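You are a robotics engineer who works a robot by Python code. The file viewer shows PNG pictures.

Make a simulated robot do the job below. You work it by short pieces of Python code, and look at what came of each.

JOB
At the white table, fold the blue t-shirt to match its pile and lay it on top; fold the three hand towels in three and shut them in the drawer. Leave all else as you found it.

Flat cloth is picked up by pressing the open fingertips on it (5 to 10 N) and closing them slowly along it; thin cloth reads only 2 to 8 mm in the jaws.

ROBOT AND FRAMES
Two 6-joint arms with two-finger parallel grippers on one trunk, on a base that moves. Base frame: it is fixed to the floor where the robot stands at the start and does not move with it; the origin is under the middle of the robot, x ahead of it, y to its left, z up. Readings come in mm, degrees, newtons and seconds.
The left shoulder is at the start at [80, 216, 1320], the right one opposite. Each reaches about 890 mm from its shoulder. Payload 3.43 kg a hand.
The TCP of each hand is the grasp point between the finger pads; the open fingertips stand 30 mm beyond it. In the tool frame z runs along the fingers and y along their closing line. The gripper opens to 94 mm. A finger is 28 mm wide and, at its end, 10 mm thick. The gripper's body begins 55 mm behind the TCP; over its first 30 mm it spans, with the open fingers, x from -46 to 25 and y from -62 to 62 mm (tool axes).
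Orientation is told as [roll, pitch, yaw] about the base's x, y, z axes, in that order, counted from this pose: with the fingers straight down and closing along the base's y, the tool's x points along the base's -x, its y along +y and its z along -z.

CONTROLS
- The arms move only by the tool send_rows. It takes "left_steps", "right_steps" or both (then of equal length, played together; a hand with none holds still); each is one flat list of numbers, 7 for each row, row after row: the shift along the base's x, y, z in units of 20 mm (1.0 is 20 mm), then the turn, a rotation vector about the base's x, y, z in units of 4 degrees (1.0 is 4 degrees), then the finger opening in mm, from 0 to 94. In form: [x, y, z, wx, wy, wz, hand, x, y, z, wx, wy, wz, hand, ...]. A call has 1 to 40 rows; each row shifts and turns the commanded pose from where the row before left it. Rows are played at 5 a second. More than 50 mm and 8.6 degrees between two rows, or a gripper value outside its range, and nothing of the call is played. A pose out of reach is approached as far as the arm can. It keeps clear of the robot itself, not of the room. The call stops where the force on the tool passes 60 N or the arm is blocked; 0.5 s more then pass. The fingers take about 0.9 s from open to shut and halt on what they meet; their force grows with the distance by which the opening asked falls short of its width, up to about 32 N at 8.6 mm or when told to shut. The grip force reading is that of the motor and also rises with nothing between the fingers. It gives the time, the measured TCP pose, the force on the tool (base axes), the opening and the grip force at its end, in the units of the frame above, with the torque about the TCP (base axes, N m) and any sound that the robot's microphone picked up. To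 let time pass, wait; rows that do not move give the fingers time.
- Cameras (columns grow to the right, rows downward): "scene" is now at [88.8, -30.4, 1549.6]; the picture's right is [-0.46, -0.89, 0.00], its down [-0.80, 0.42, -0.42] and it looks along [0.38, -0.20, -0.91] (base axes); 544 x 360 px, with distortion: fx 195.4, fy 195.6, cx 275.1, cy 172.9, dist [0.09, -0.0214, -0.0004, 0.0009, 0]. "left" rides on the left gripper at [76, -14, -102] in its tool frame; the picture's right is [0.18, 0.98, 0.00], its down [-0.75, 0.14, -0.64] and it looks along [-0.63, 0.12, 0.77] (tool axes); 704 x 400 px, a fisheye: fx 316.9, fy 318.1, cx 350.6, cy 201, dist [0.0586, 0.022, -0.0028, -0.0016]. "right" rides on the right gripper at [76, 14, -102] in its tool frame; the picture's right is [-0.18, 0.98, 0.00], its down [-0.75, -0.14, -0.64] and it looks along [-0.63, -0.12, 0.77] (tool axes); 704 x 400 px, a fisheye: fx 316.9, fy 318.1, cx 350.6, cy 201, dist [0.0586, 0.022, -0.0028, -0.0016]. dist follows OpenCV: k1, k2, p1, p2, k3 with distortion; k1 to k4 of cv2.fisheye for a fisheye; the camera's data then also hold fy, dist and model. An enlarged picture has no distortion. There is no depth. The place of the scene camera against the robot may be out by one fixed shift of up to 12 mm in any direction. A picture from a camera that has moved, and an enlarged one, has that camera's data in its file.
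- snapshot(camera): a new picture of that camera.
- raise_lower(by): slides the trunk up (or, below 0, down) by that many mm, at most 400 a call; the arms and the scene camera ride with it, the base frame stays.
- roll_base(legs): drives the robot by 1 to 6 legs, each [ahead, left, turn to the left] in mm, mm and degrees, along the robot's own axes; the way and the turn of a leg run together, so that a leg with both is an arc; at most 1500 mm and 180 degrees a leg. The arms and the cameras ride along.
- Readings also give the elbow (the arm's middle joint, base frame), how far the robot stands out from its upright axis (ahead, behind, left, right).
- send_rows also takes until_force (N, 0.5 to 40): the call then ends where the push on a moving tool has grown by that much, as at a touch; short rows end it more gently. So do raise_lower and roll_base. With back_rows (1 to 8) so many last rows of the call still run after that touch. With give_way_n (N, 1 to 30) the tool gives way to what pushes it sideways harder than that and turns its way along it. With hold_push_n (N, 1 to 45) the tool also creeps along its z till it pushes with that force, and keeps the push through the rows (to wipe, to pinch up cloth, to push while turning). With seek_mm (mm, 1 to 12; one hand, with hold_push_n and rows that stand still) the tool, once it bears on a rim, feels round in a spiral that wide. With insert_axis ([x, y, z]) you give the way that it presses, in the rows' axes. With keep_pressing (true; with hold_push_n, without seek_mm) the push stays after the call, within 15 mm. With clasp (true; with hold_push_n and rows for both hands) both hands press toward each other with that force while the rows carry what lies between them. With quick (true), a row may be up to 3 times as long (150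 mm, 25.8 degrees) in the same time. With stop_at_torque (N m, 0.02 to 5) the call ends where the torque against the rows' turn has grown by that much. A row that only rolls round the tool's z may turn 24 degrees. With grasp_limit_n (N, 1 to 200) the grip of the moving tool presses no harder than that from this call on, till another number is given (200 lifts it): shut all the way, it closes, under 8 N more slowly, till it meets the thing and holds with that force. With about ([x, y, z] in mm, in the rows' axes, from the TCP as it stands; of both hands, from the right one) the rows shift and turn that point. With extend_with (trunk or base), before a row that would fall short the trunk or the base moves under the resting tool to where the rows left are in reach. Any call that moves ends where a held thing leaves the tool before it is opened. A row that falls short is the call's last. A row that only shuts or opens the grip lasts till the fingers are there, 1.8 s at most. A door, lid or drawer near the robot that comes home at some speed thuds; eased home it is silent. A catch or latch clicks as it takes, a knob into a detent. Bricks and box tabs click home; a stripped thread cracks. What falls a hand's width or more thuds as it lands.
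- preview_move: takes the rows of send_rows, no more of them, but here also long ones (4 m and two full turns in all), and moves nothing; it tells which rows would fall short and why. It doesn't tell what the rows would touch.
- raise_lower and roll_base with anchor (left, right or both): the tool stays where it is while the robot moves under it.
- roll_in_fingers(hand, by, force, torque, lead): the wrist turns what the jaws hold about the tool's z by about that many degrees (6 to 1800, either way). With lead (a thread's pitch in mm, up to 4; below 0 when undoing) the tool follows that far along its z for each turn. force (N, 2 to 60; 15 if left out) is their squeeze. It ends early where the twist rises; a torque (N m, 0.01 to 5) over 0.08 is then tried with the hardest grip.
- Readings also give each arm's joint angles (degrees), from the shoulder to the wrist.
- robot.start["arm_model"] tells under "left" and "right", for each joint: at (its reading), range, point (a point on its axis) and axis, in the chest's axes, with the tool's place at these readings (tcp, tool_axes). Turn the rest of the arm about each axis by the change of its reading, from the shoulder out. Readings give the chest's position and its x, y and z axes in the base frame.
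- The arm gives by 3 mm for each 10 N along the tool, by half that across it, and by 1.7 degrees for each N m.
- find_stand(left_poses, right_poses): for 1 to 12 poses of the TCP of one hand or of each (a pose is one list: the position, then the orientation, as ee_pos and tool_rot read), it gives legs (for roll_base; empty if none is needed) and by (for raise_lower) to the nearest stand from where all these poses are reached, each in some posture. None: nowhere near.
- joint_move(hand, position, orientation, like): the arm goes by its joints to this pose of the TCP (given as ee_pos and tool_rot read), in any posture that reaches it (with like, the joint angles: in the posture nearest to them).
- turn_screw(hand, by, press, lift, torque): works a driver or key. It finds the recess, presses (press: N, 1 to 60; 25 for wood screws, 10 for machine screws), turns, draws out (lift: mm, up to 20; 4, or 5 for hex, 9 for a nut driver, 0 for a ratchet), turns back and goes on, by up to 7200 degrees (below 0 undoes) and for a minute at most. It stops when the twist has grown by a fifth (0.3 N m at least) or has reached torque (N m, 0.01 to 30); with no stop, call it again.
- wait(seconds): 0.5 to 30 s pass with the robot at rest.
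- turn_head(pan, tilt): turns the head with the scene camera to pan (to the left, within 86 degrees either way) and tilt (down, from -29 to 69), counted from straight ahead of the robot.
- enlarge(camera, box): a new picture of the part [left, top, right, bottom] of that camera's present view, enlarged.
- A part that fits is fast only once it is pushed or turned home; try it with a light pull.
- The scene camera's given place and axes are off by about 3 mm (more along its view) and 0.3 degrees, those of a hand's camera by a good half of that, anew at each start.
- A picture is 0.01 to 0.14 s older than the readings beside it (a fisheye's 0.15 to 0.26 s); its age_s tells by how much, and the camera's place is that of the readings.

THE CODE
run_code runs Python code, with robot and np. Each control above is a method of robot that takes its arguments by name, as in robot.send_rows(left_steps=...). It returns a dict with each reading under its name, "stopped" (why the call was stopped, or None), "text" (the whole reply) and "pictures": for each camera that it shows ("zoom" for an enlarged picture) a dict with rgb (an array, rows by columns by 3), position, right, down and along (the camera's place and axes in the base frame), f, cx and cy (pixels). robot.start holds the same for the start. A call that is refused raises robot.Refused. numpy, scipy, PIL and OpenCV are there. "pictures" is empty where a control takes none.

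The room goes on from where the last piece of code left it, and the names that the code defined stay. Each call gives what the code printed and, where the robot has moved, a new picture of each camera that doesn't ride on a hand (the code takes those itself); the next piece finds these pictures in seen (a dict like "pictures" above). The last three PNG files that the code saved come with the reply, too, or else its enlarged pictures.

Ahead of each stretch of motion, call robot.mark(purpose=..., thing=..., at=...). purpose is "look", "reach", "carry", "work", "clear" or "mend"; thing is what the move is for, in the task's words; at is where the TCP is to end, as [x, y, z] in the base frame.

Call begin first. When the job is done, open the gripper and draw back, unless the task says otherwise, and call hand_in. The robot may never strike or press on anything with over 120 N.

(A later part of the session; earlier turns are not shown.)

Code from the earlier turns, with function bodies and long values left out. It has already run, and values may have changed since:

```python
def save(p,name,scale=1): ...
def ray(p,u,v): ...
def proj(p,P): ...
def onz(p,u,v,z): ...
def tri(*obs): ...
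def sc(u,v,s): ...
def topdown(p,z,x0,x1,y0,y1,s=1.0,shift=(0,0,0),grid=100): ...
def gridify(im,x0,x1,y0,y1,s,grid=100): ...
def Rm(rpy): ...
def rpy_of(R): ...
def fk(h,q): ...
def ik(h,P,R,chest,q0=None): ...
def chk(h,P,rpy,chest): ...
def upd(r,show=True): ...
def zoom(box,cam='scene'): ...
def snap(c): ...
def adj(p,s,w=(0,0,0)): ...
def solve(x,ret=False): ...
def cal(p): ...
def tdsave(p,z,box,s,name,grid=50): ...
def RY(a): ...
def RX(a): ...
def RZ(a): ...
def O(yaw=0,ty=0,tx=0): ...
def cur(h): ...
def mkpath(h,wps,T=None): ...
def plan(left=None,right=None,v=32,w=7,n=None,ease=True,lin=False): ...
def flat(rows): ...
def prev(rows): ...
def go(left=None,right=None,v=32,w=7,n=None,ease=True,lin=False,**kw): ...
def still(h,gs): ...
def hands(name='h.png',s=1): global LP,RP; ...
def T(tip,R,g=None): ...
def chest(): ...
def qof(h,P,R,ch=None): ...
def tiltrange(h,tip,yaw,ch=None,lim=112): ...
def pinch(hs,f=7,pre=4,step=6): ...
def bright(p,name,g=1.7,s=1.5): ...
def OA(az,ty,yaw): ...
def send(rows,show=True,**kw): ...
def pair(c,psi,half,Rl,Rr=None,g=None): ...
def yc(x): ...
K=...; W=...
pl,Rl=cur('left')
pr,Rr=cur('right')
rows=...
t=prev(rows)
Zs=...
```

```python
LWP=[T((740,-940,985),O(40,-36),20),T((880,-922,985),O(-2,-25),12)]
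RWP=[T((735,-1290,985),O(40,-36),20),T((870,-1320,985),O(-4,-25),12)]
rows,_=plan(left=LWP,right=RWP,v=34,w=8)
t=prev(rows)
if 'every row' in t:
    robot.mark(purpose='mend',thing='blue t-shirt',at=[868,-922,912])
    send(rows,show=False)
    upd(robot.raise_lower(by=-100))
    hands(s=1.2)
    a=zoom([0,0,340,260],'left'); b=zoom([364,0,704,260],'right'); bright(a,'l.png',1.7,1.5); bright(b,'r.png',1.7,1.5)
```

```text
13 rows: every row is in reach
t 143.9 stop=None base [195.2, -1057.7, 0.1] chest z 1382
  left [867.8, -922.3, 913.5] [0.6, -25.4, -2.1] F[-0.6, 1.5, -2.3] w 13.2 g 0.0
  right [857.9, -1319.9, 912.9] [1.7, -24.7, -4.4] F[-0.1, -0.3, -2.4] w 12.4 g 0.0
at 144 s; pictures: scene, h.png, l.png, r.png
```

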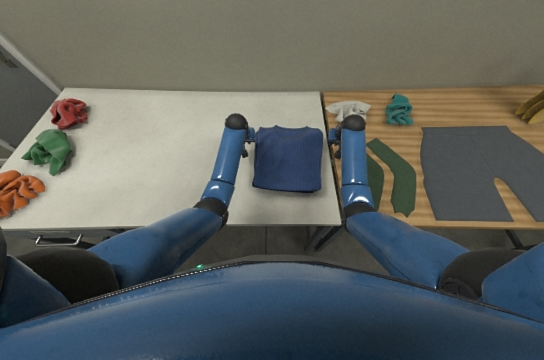

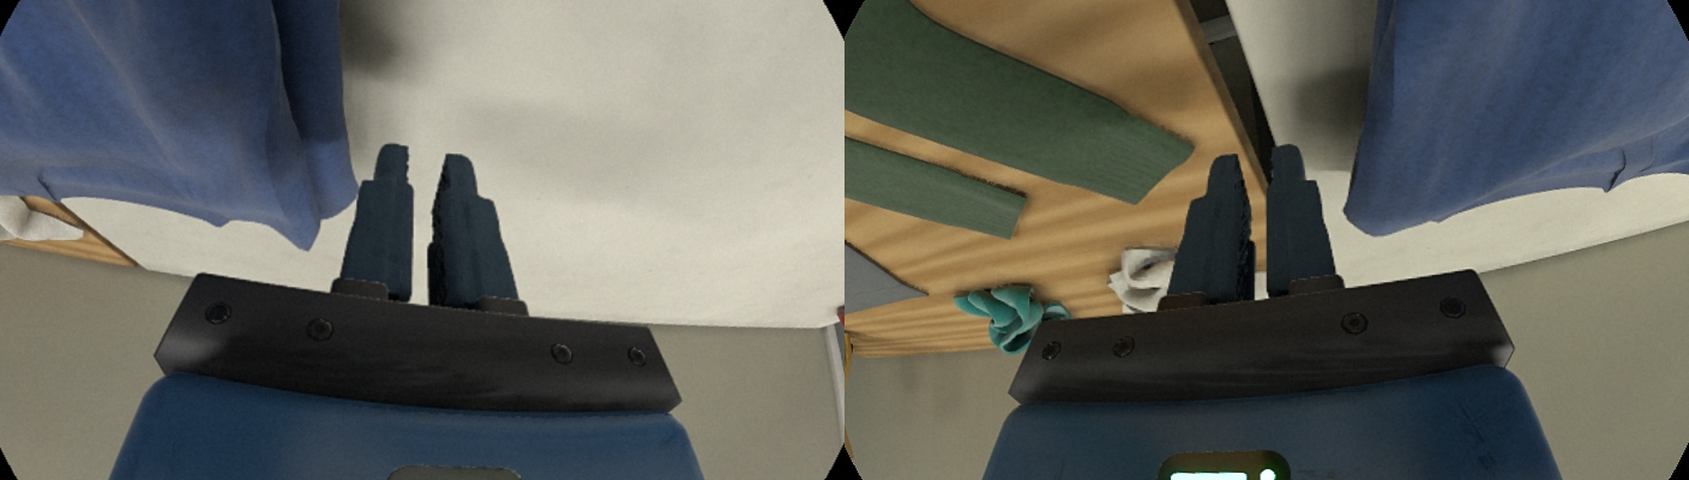

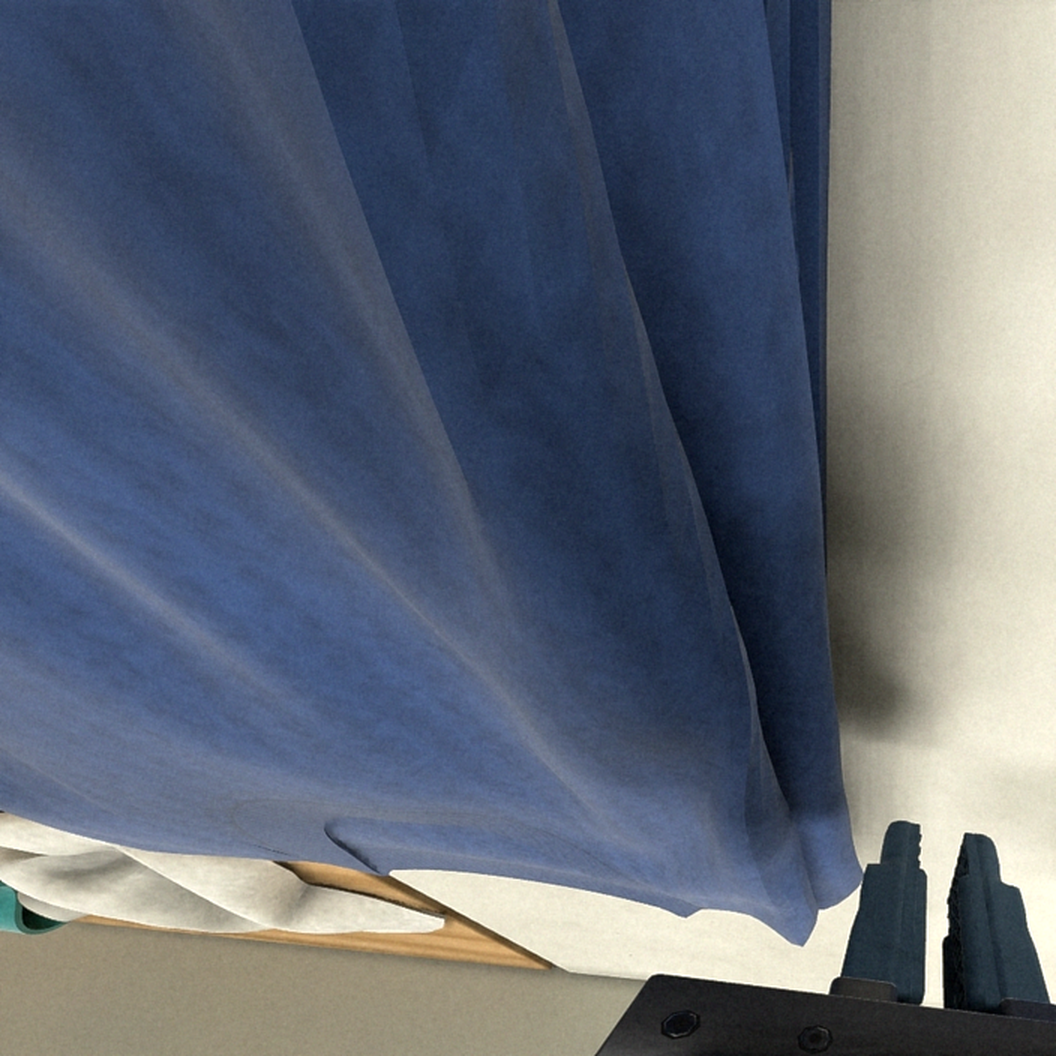

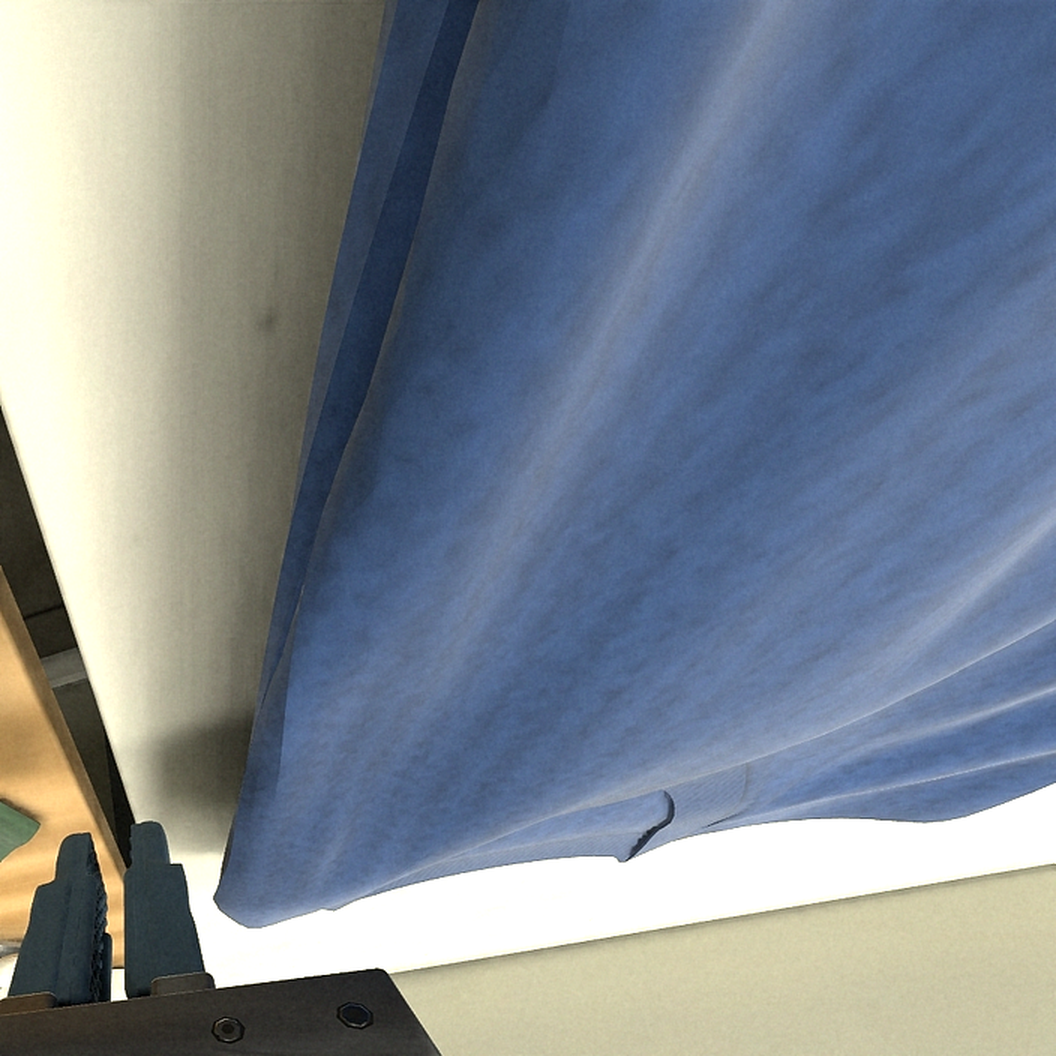

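```python
Zc=cal(Zs)
print('L shoulder',tri((Zc,*sc(429,213,2.4)),(a,*sc(803,945,1.5))))
print('L collar tip',tri((Zc,*sc(556,192,2.4)),(a,*sc(688,917,1.5)),(b,*sc(625,861,1.5))))
print('R collar tip',tri((Zc,*sc(801,203,2.4)),(a,*sc(388,875,1.5)),(b,*sc(333,909,1.5))))
print('R shoulder',tri((Zc,*sc(900,230,2.4)),(b,*sc(255,927,1.5))))
print('R shoulder2',tri((Zc,*sc(927,275,2.4)),(b,*sc(216,902,1.5))))
print('L hem',tri((Zc,*sc(388,268,2.4)),(a,*sc(861,875,1.5))))
```

```text
L shoulder (array([ 970.6, -980.6,  887.1]), [1.1, 1.1])
L collar tip (array([ 1010.8, -1060. ,   860.5]), [1.3, 1.5, 0.6])
R collar tip (array([ 1001.2, -1217.7,   860.4]), [1.1, 1.6, 0.9])
R shoulder (array([  960.1, -1271.7,   880.9]), [1.5, 1.5])
R shoulder2 (array([  930.2, -1288. ,   876.5]), [0.8, 0.8])
L hem (array([ 955.2, -954.1,  850.7]), [0.4, 0.4])
at 144 s; pictures: none, as the robot has not moved
```

```python
LWP=[T((925,-920,850),O(-2,-25),12),T((928,-926,840),O(-2,-25),12),T((928,-951,840),O(-2,-25),12)]
RWP=[T((915,-1322,862),O(-4,-25),12),T((918,-1314,856),O(-4,-25),12),T((918,-1268,856),O(-4,-25),12)]
rows,_=plan(left=LWP,right=RWP,v=12,w=8)
t=prev(rows)
if 'every row' in t:
    robot.mark(purpose='mend',thing='blue t-shirt',at=list(RWP[-1][0]))
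    send(rows)
    hands(s=1.2)
    Zs=zoom([225,105,350,205]); bright(Zs,'a.png',1.5,2.4)
    tdsave(cal(Zs),875,(600,1100,-1320,-900),2,'b.png')
```

```text
12 rows: every row is in reach
t 146.6 stop=None base [195.2, -1057.7, 0.0] chest z 1382
  left [915.5, -949.8, 866.4] [1.4, -24.8, -2.4] F[1.4, 8.4, -1.2] w 12.0 g 0.1
  right [905.9, -1270.8, 882.1] [1.4, -25.0, -4.4] F[-0.4, -9.8, -1.3] w 11.2 g 0.1 
  >> left joints allow a turn about the tool's z of: [180.0, -160.0] right joints allow a turn about the tool's z of: [160.0, -170.0]
at 147 s; pictures: scene, h.png, a.png, b.png
```

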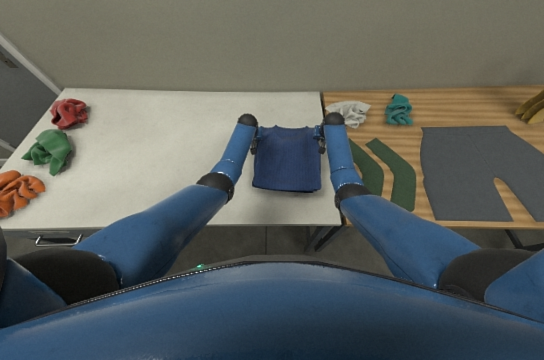

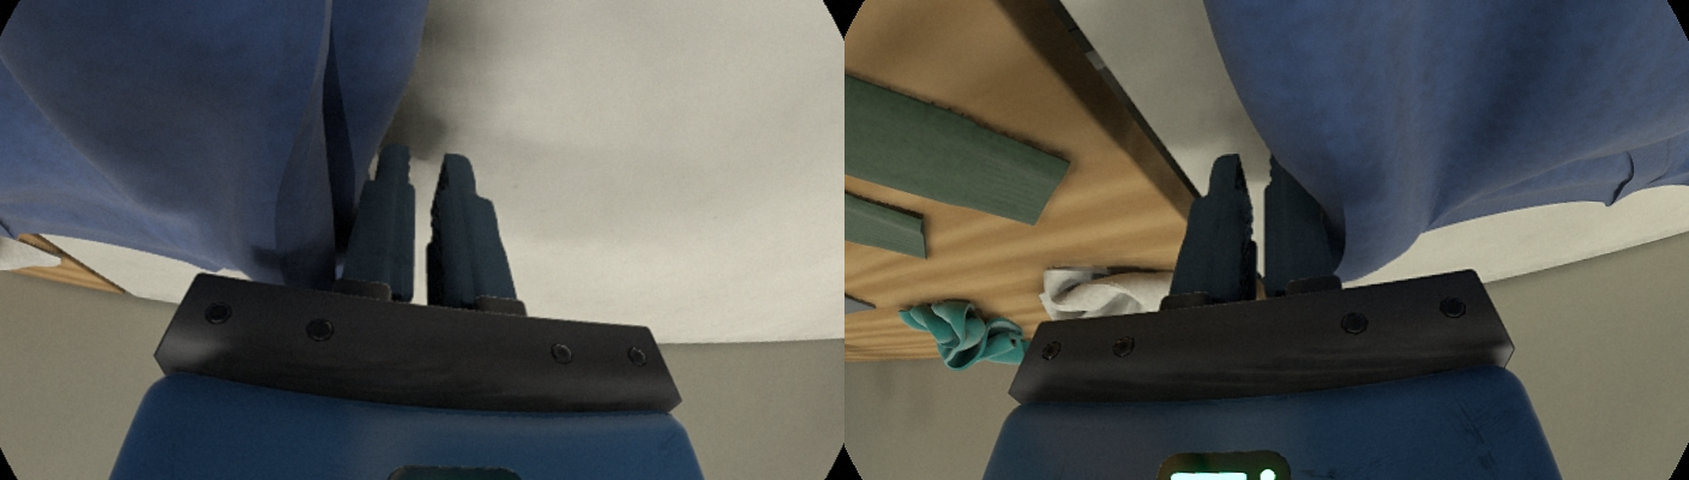

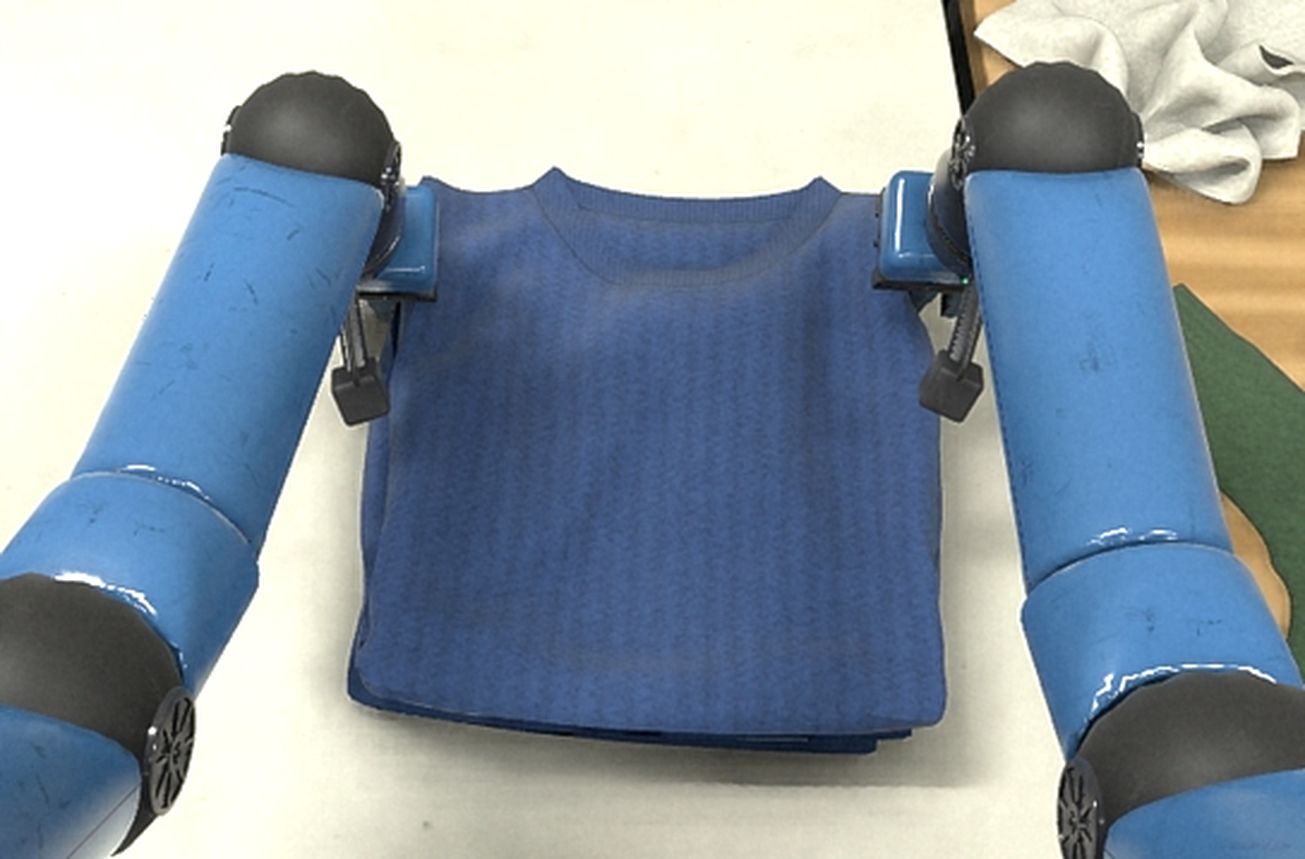

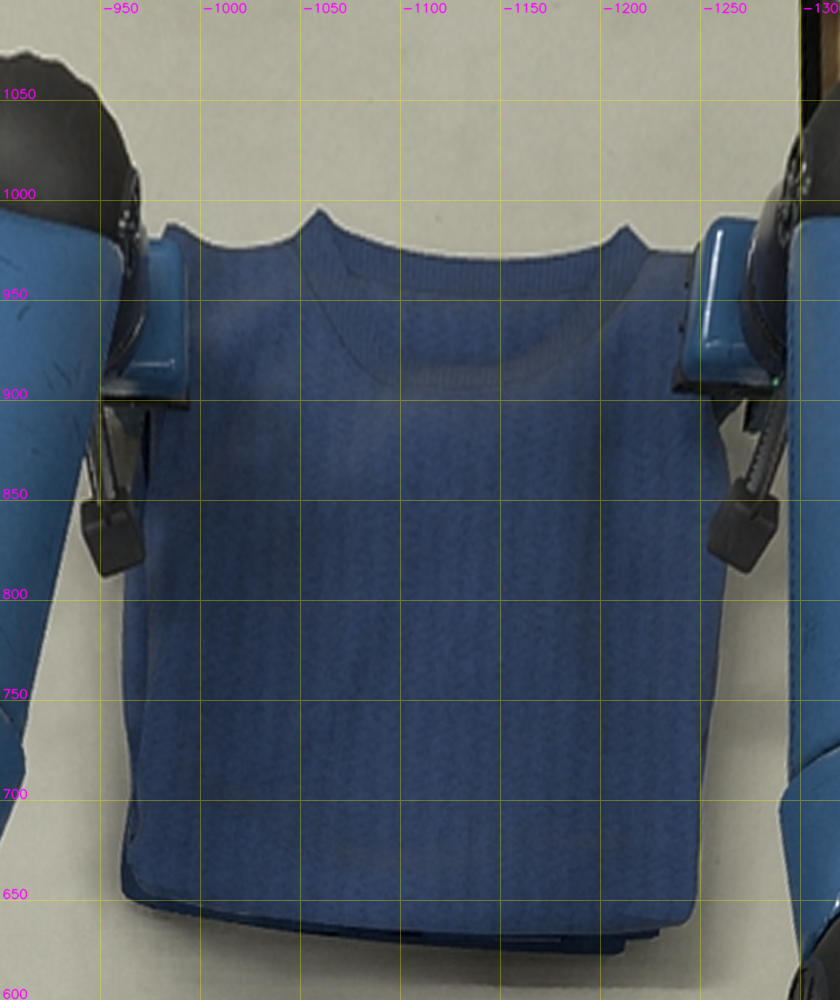

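```python
pl,Rl=cur('left'); pr,Rr=cur('right')
robot.mark(purpose='clear',thing='blue t-shirt',at=list(pl+[-15,50,40]))
go(left=[(pl+[0,30,0],),(pl+[-15,50,40],)],right=[(pr+[0,-36,0],),(pr+[-15,-58,35],)],v=16)
hands(s=1.2)
Zs=zoom([225,105,350,205]); bright(Zs,'a.png',1.5,2.4)
tdsave(cal(Zs),875,(600,1100,-1320,-900),2,'b.png')
```

```text
t 148.6 stop=None base [195.2, -1057.7, 0.1] chest z 1382
  left [899.7, -900.6, 905.7] [1.1, -24.8, -2.3] F[-0.2, 0.7, -1.2] w 13.2 g 0.0
  right [890.3, -1326.2, 916.7] [1.7, -25.0, -4.4] F[0.9, 0.0, -2.5] w 12.4 g 0.0 
  >> left joints allow a turn about the tool's z of: [170.0, -160.0] right joints allow a turn about the tool's z of: [170.0, -170.0]
at 149 s; pictures: scene, h.png, a.png, b.png
```

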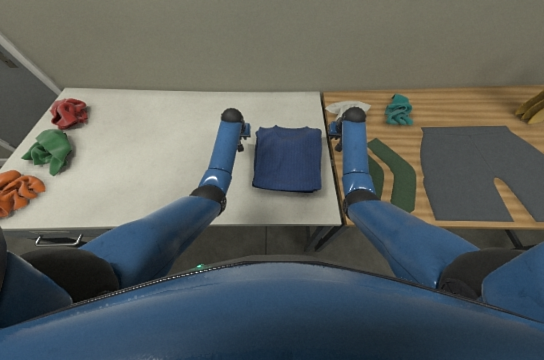

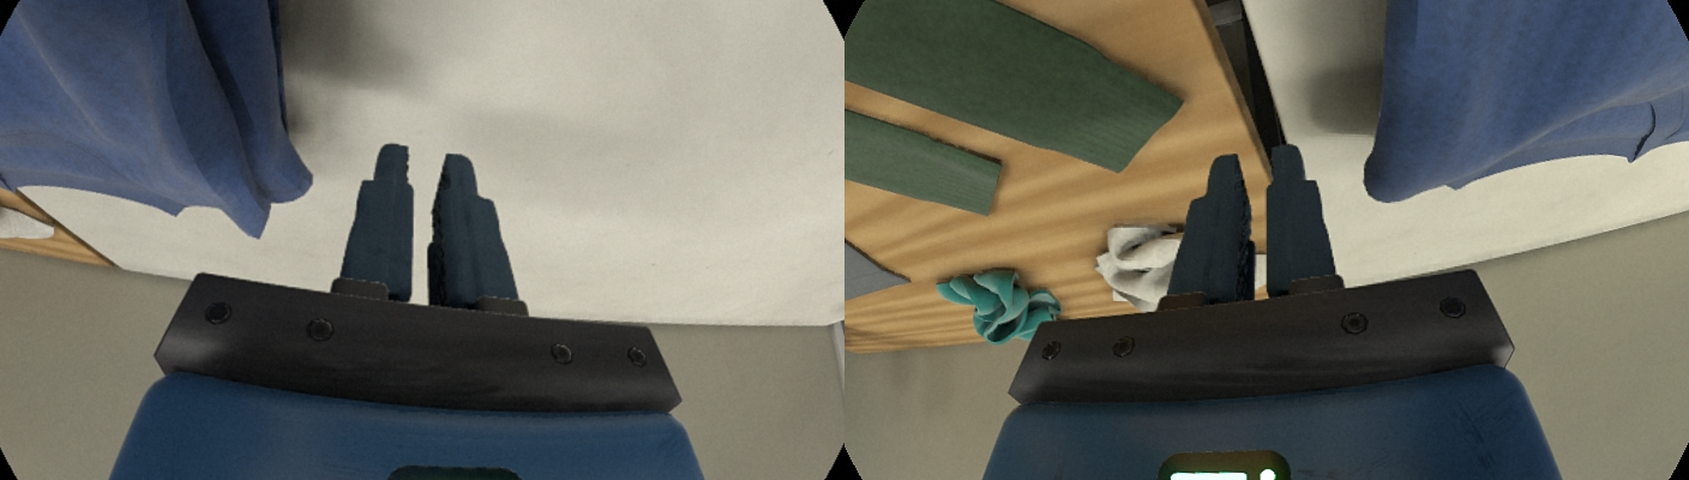

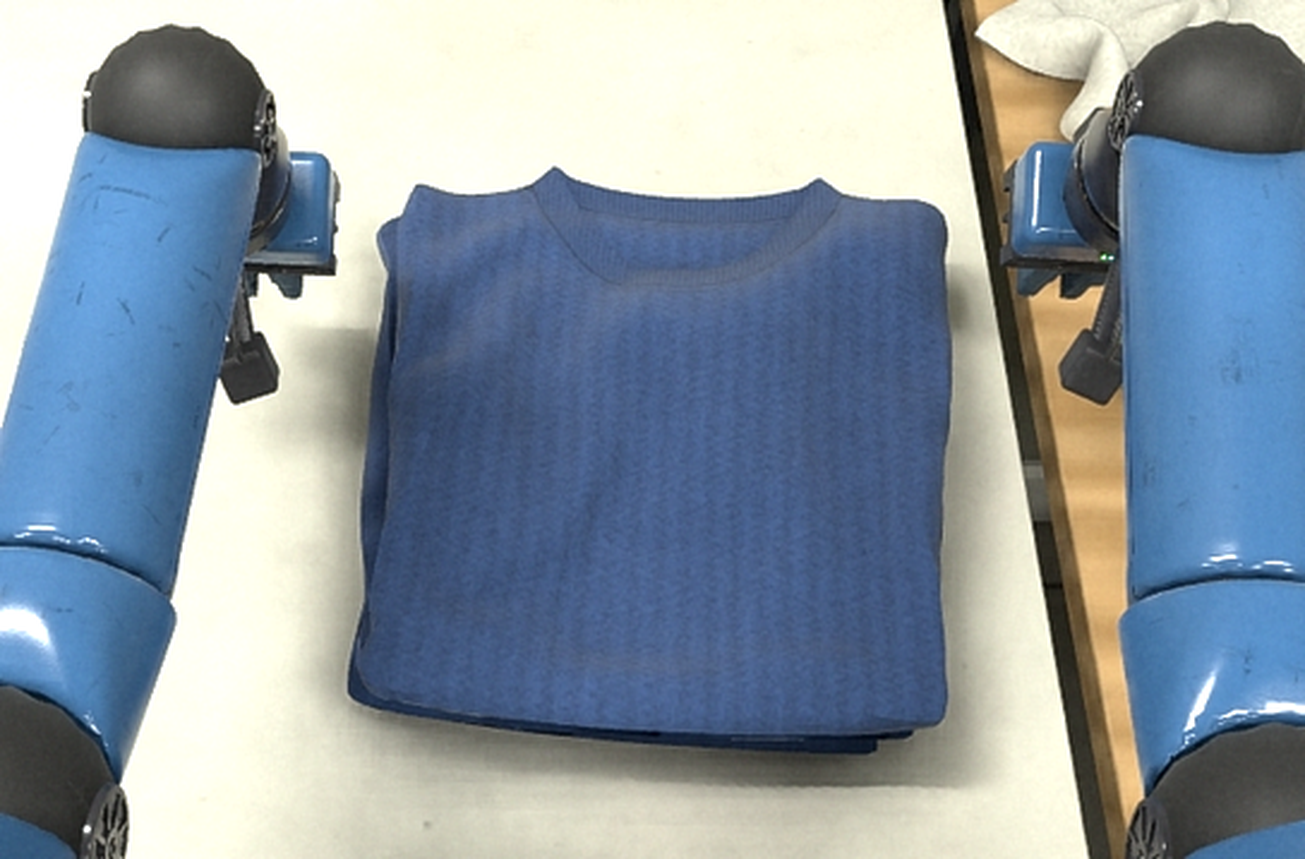

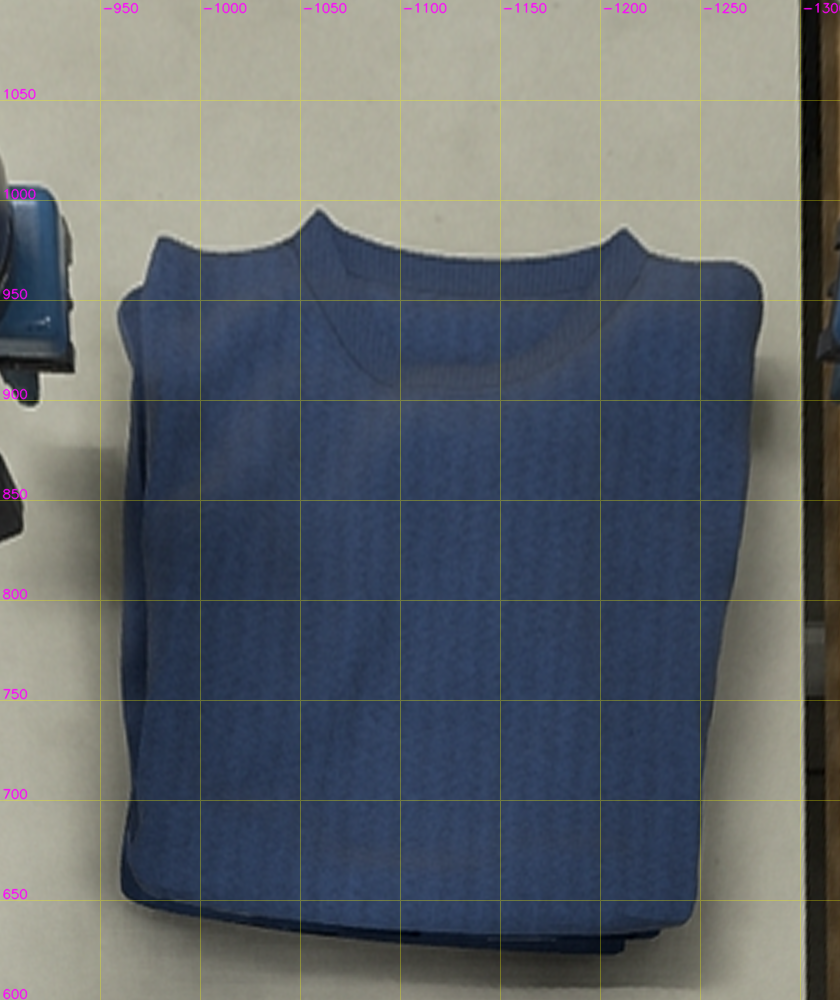

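```python
LWP=[T((915,-985,915),O(-2,-22),12),T((915,-1042,900),O(-2,-20),12),T((915,-1046,871),O(-2,-20),12),T((915,-1016,871),O(-2,-20),12)]
RWP=[T((935,-1326,880),O(-4,-27),12),T((952,-1322,866),O(-4,-28),12),T((952,-1308,863),O(-4,-28),12),T((952,-1262,863),O(-4,-28),12)]
rows,_=plan(left=LWP,right=RWP,v=14,w=8)
t=prev(rows); chk('right',*RWP[-1][:2],chest()); chk('left',*LWP[-2][:2],chest())
```

```text
18 rows: every row is in reach
right [  938. -1262.   889.] [  2. -28.  -5.] err 0.0 q [ -1.  37.  51.  -1. -61.   6.] elbow [  525. -1269.  1116.]
left [  905. -1046.   899.] [  1. -20.  -2.] err 0.0 q [-20.  44.  43.  -7. -68.  20.] elbow [ 539. -939. 1147.]
at 149 s; pictures: scene
```

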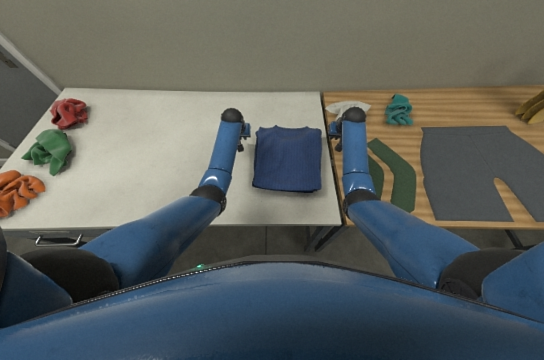

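```python
robot.mark(purpose='mend',thing='blue t-shirt',at=list(LWP[-1][0]))
send(rows)
hands(s=1.2)
Zs=zoom([225,105,350,205]); bright(Zs,'a.png',1.5,2.4)
tdsave(cal(Zs),875,(600,1100,-1320,-900),2,'b.png')
```

```text
t 152.4 stop=None base [195.2, -1057.7, 0.0] chest z 1382
  left [904.9, -1017.3, 900.3] [0.9, -19.9, -2.1] F[0.4, -0.4, 1.0] w 12.0 g 0.0
  right [938.3, -1262.6, 890.7] [2.0, -28.0, -4.6] F[0.2, -3.1, -2.4] w 12.0 g 0.0 
  >> left joints allow a turn about the tool's z of: [180.0, -150.0] right joints allow a turn about the tool's z of: [160.0, -170.0]
at 153 s; pictures: scene, h.png, a.png, b.png
```

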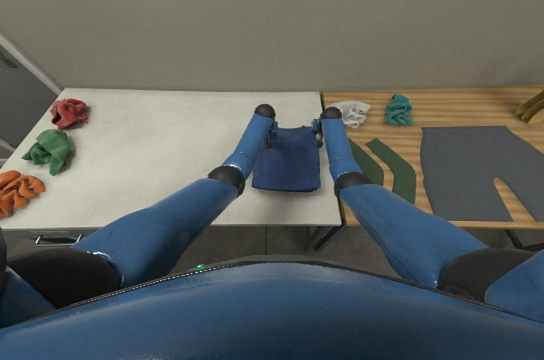

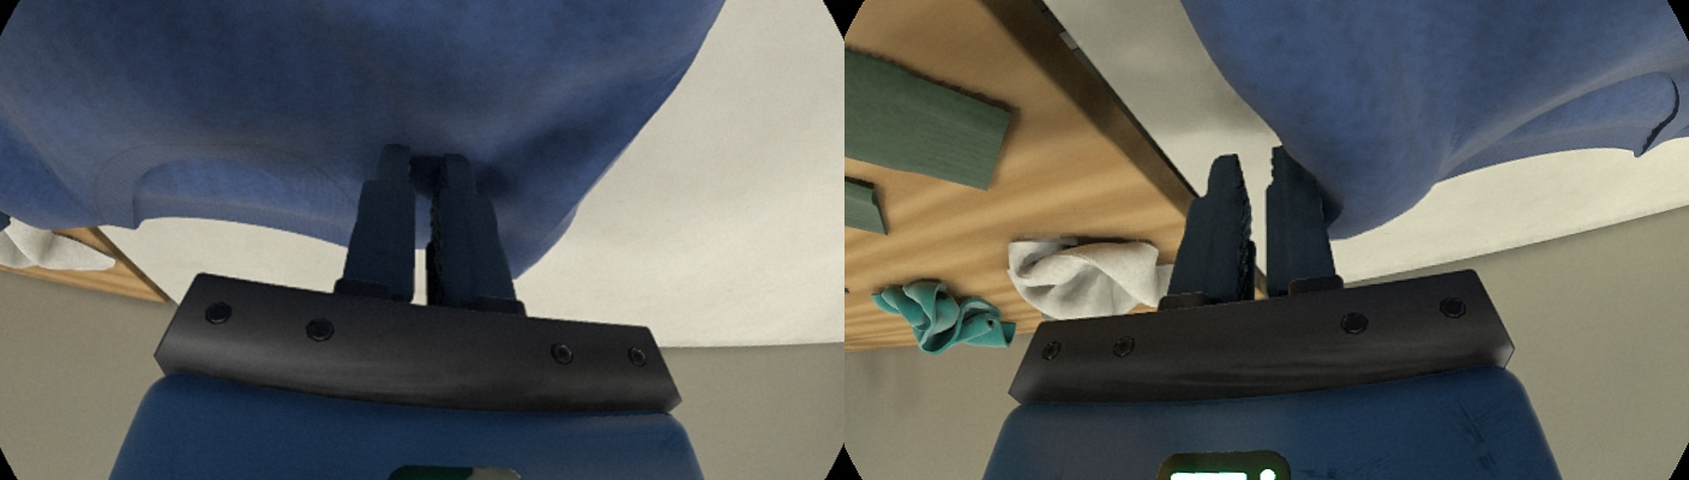

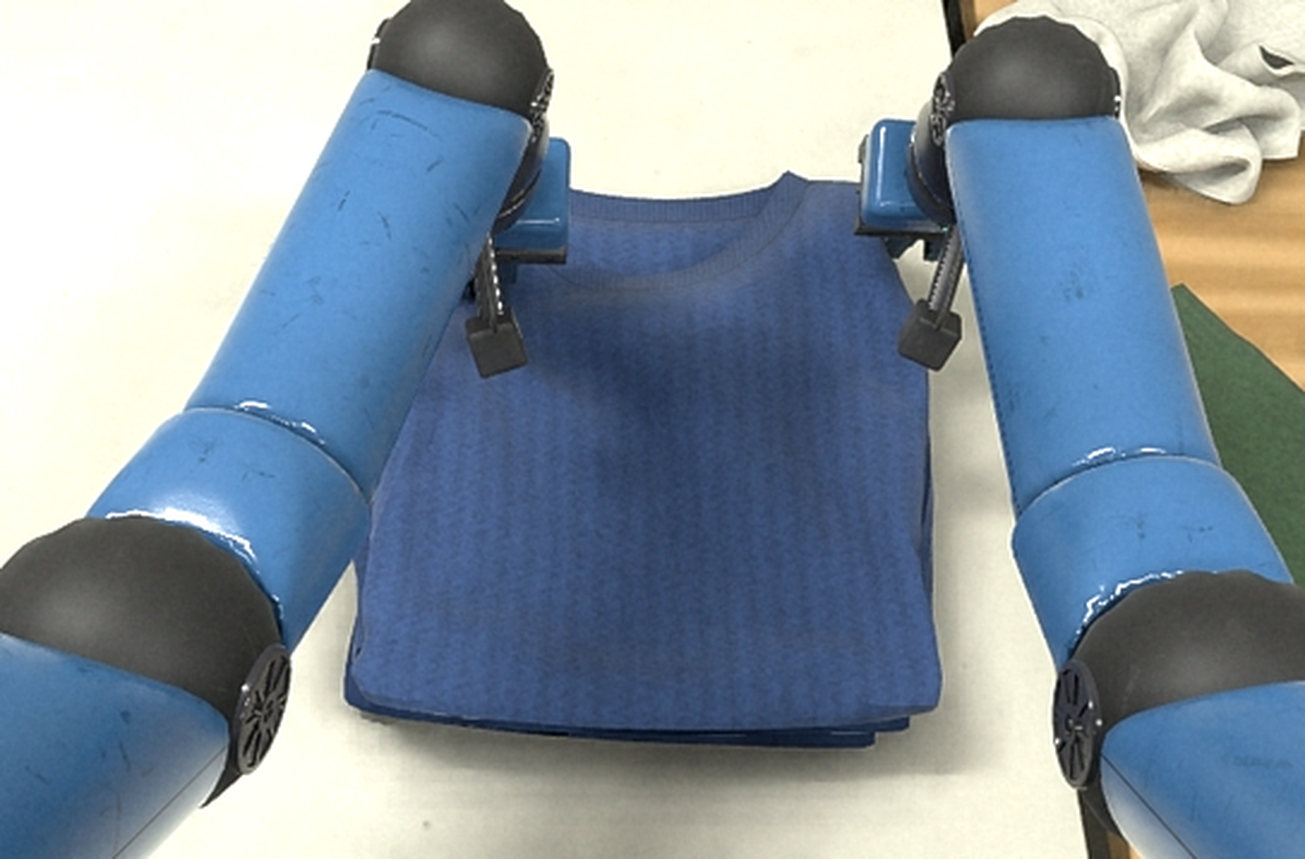

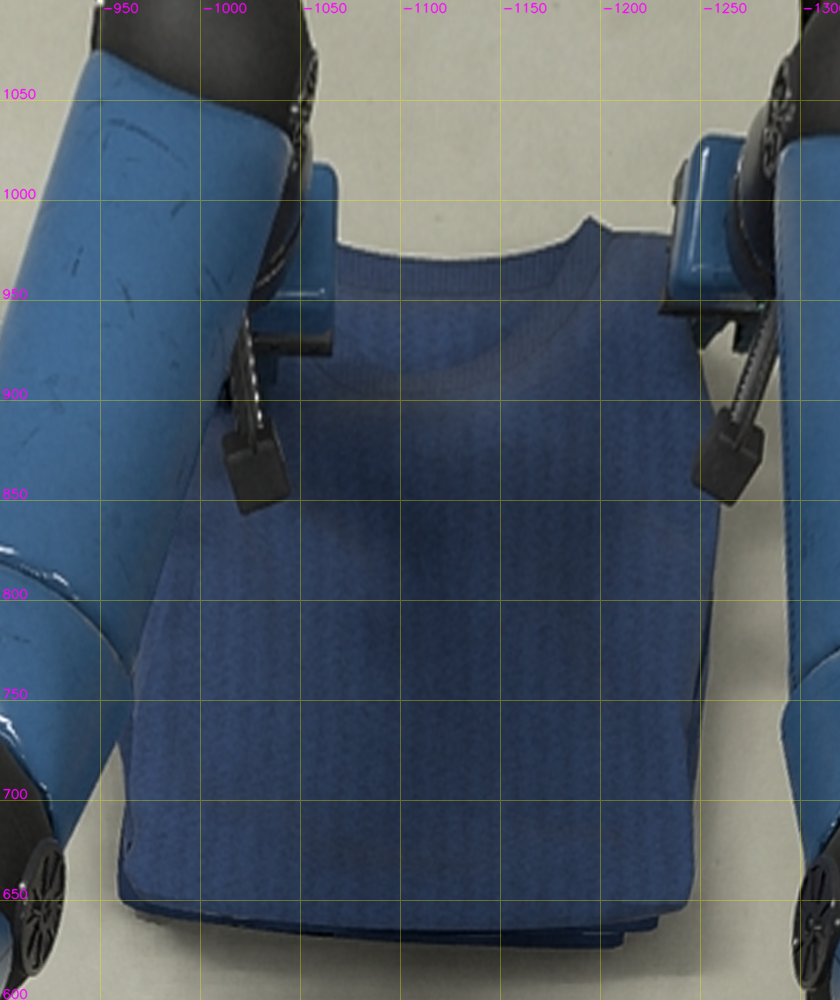

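```python
pl,Rl=cur('left'); pr,Rr=cur('right')
robot.mark(purpose='clear',thing='blue t-shirt',at=list(pl+[-10,115,40]))
go(left=[(pl+[0,0,38],),(pl+[-10,115,42],)],right=[(pr+[0,-42,0],),(pr+[-40,-62,50],)],v=22)
hands(s=1.2)
Zs=zoom([225,105,350,205]); bright(Zs,'a.png',1.5,2.4)
tdsave(cal(Zs),875,(600,1100,-1320,-900),2,'b.png')
```

```text
t 154.8 stop=None base [195.2, -1057.7, 0.1] chest z 1382
  left [895.4, -901.6, 941.4] [0.9, -19.9, -2.2] F[0.0, 0.4, -1.0] w 12.0 g 0.1
  right [898.2, -1323.4, 939.3] [2.1, -27.9, -4.5] F[0.5, -0.6, -3.0] w 12.4 g 0.1 
  >> left joints allow a turn about the tool's z of: [170.0, -160.0] right joints allow a turn about the tool's z of: [170.0, -170.0]
at 155 s; pictures: scene, h.png, a.png, b.png
```

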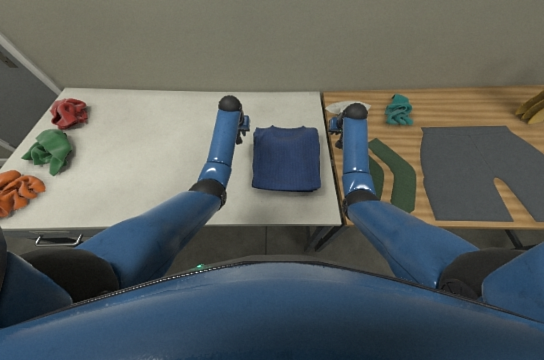

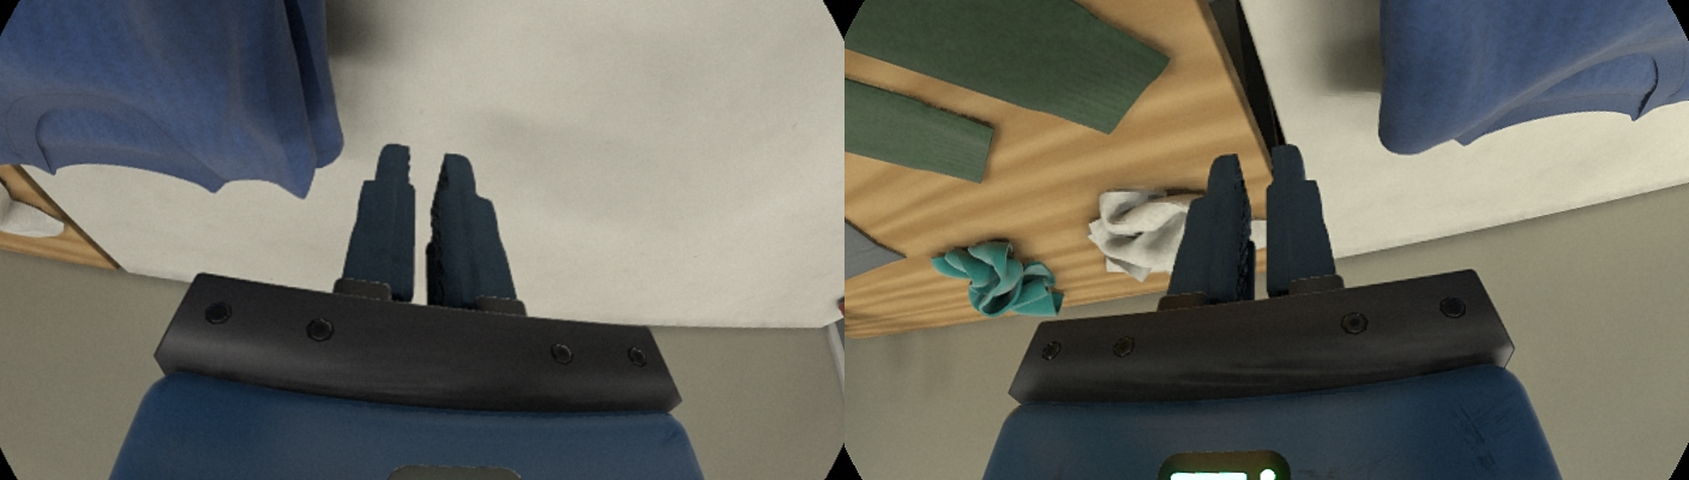

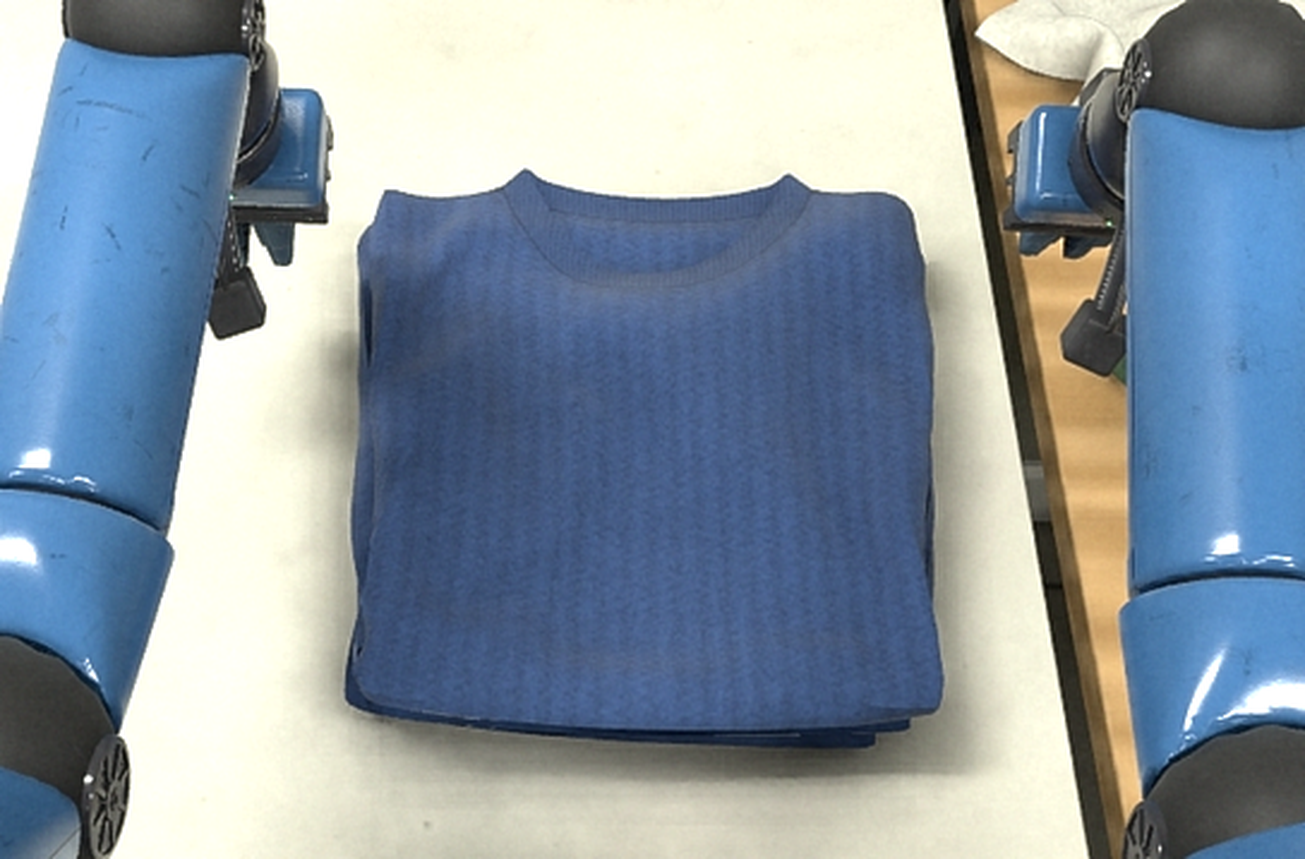

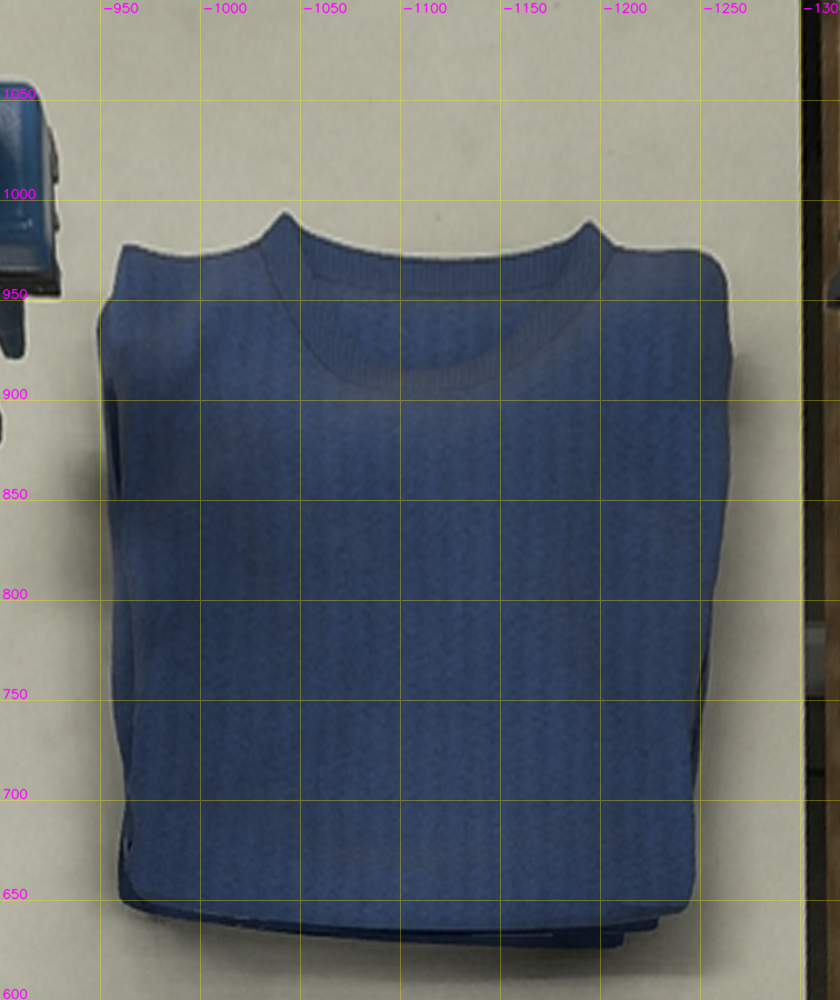

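```python
pr,Rr=cur('right')
LWP=[T((935,-910,865),O(-2,-25),12),T((945,-920,848),O(-2,-26),12),T((945,-951,847),O(-2,-26),12)]
rows,_=plan(left=LWP,v=14,w=8)
t=prev(rows)
if 'every row' in t:
    robot.mark(purpose='mend',thing='blue t-shirt',at=list(LWP[-1][0]))
    send(rows)
    pl,Rl=cur('left')
    robot.mark(purpose='clear',thing='blue t-shirt',at=list(pl+[-60,62,110]))
    go(left=[(pl+[0,32,0],),(pl+[-60,62,110],None,30)],right=[(pr+[-5,0,15],),(pr+[-40,-4,42],None,30)],v=24)
    hands(s=1.2)
    Zs=zoom([225,105,350,205]); bright(Zs,'a.png',1.5,2.4)
    tdsave(cal(Zs),875,(600,1100,-1320,-900),2,'b.png')
```

```text
10 rows: every row is in reach
t 157.1 stop=None base [195.2, -1057.6, 0.1] chest z 1382
  left [932.2, -950.3, 873.9] [1.0, -25.9, -2.1] F[0.2, 3.5, -2.2] w 12.0 g 0.1
  right [898.0, -1323.0, 939.6] [2.0, -27.9, -4.5] F[0.6, -0.1, -1.5] w 12.4 g 0.0 
  >> left joints allow a turn about the tool's z of: [180.0, -160.0]
t 159.5 stop=None base [195.2, -1057.7, 0.1] chest z 1382
  left [871.5, -888.6, 984.0] [0.7, -26.1, -2.1] F[-1.1, 1.2, -2.5] w 30.0 g 0.1
  right [858.3, -1327.5, 981.3] [2.1, -28.0, -4.6] F[1.8, -0.6, -1.8] w 30.0 g 0.0 
  >> left joints allow a turn about the tool's z of: [170.0, -170.0] right joints allow a turn about the tool's z of: [170.0, -170.0]
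at 160 s; pictures: scene, h.png, a.png, b.png
```

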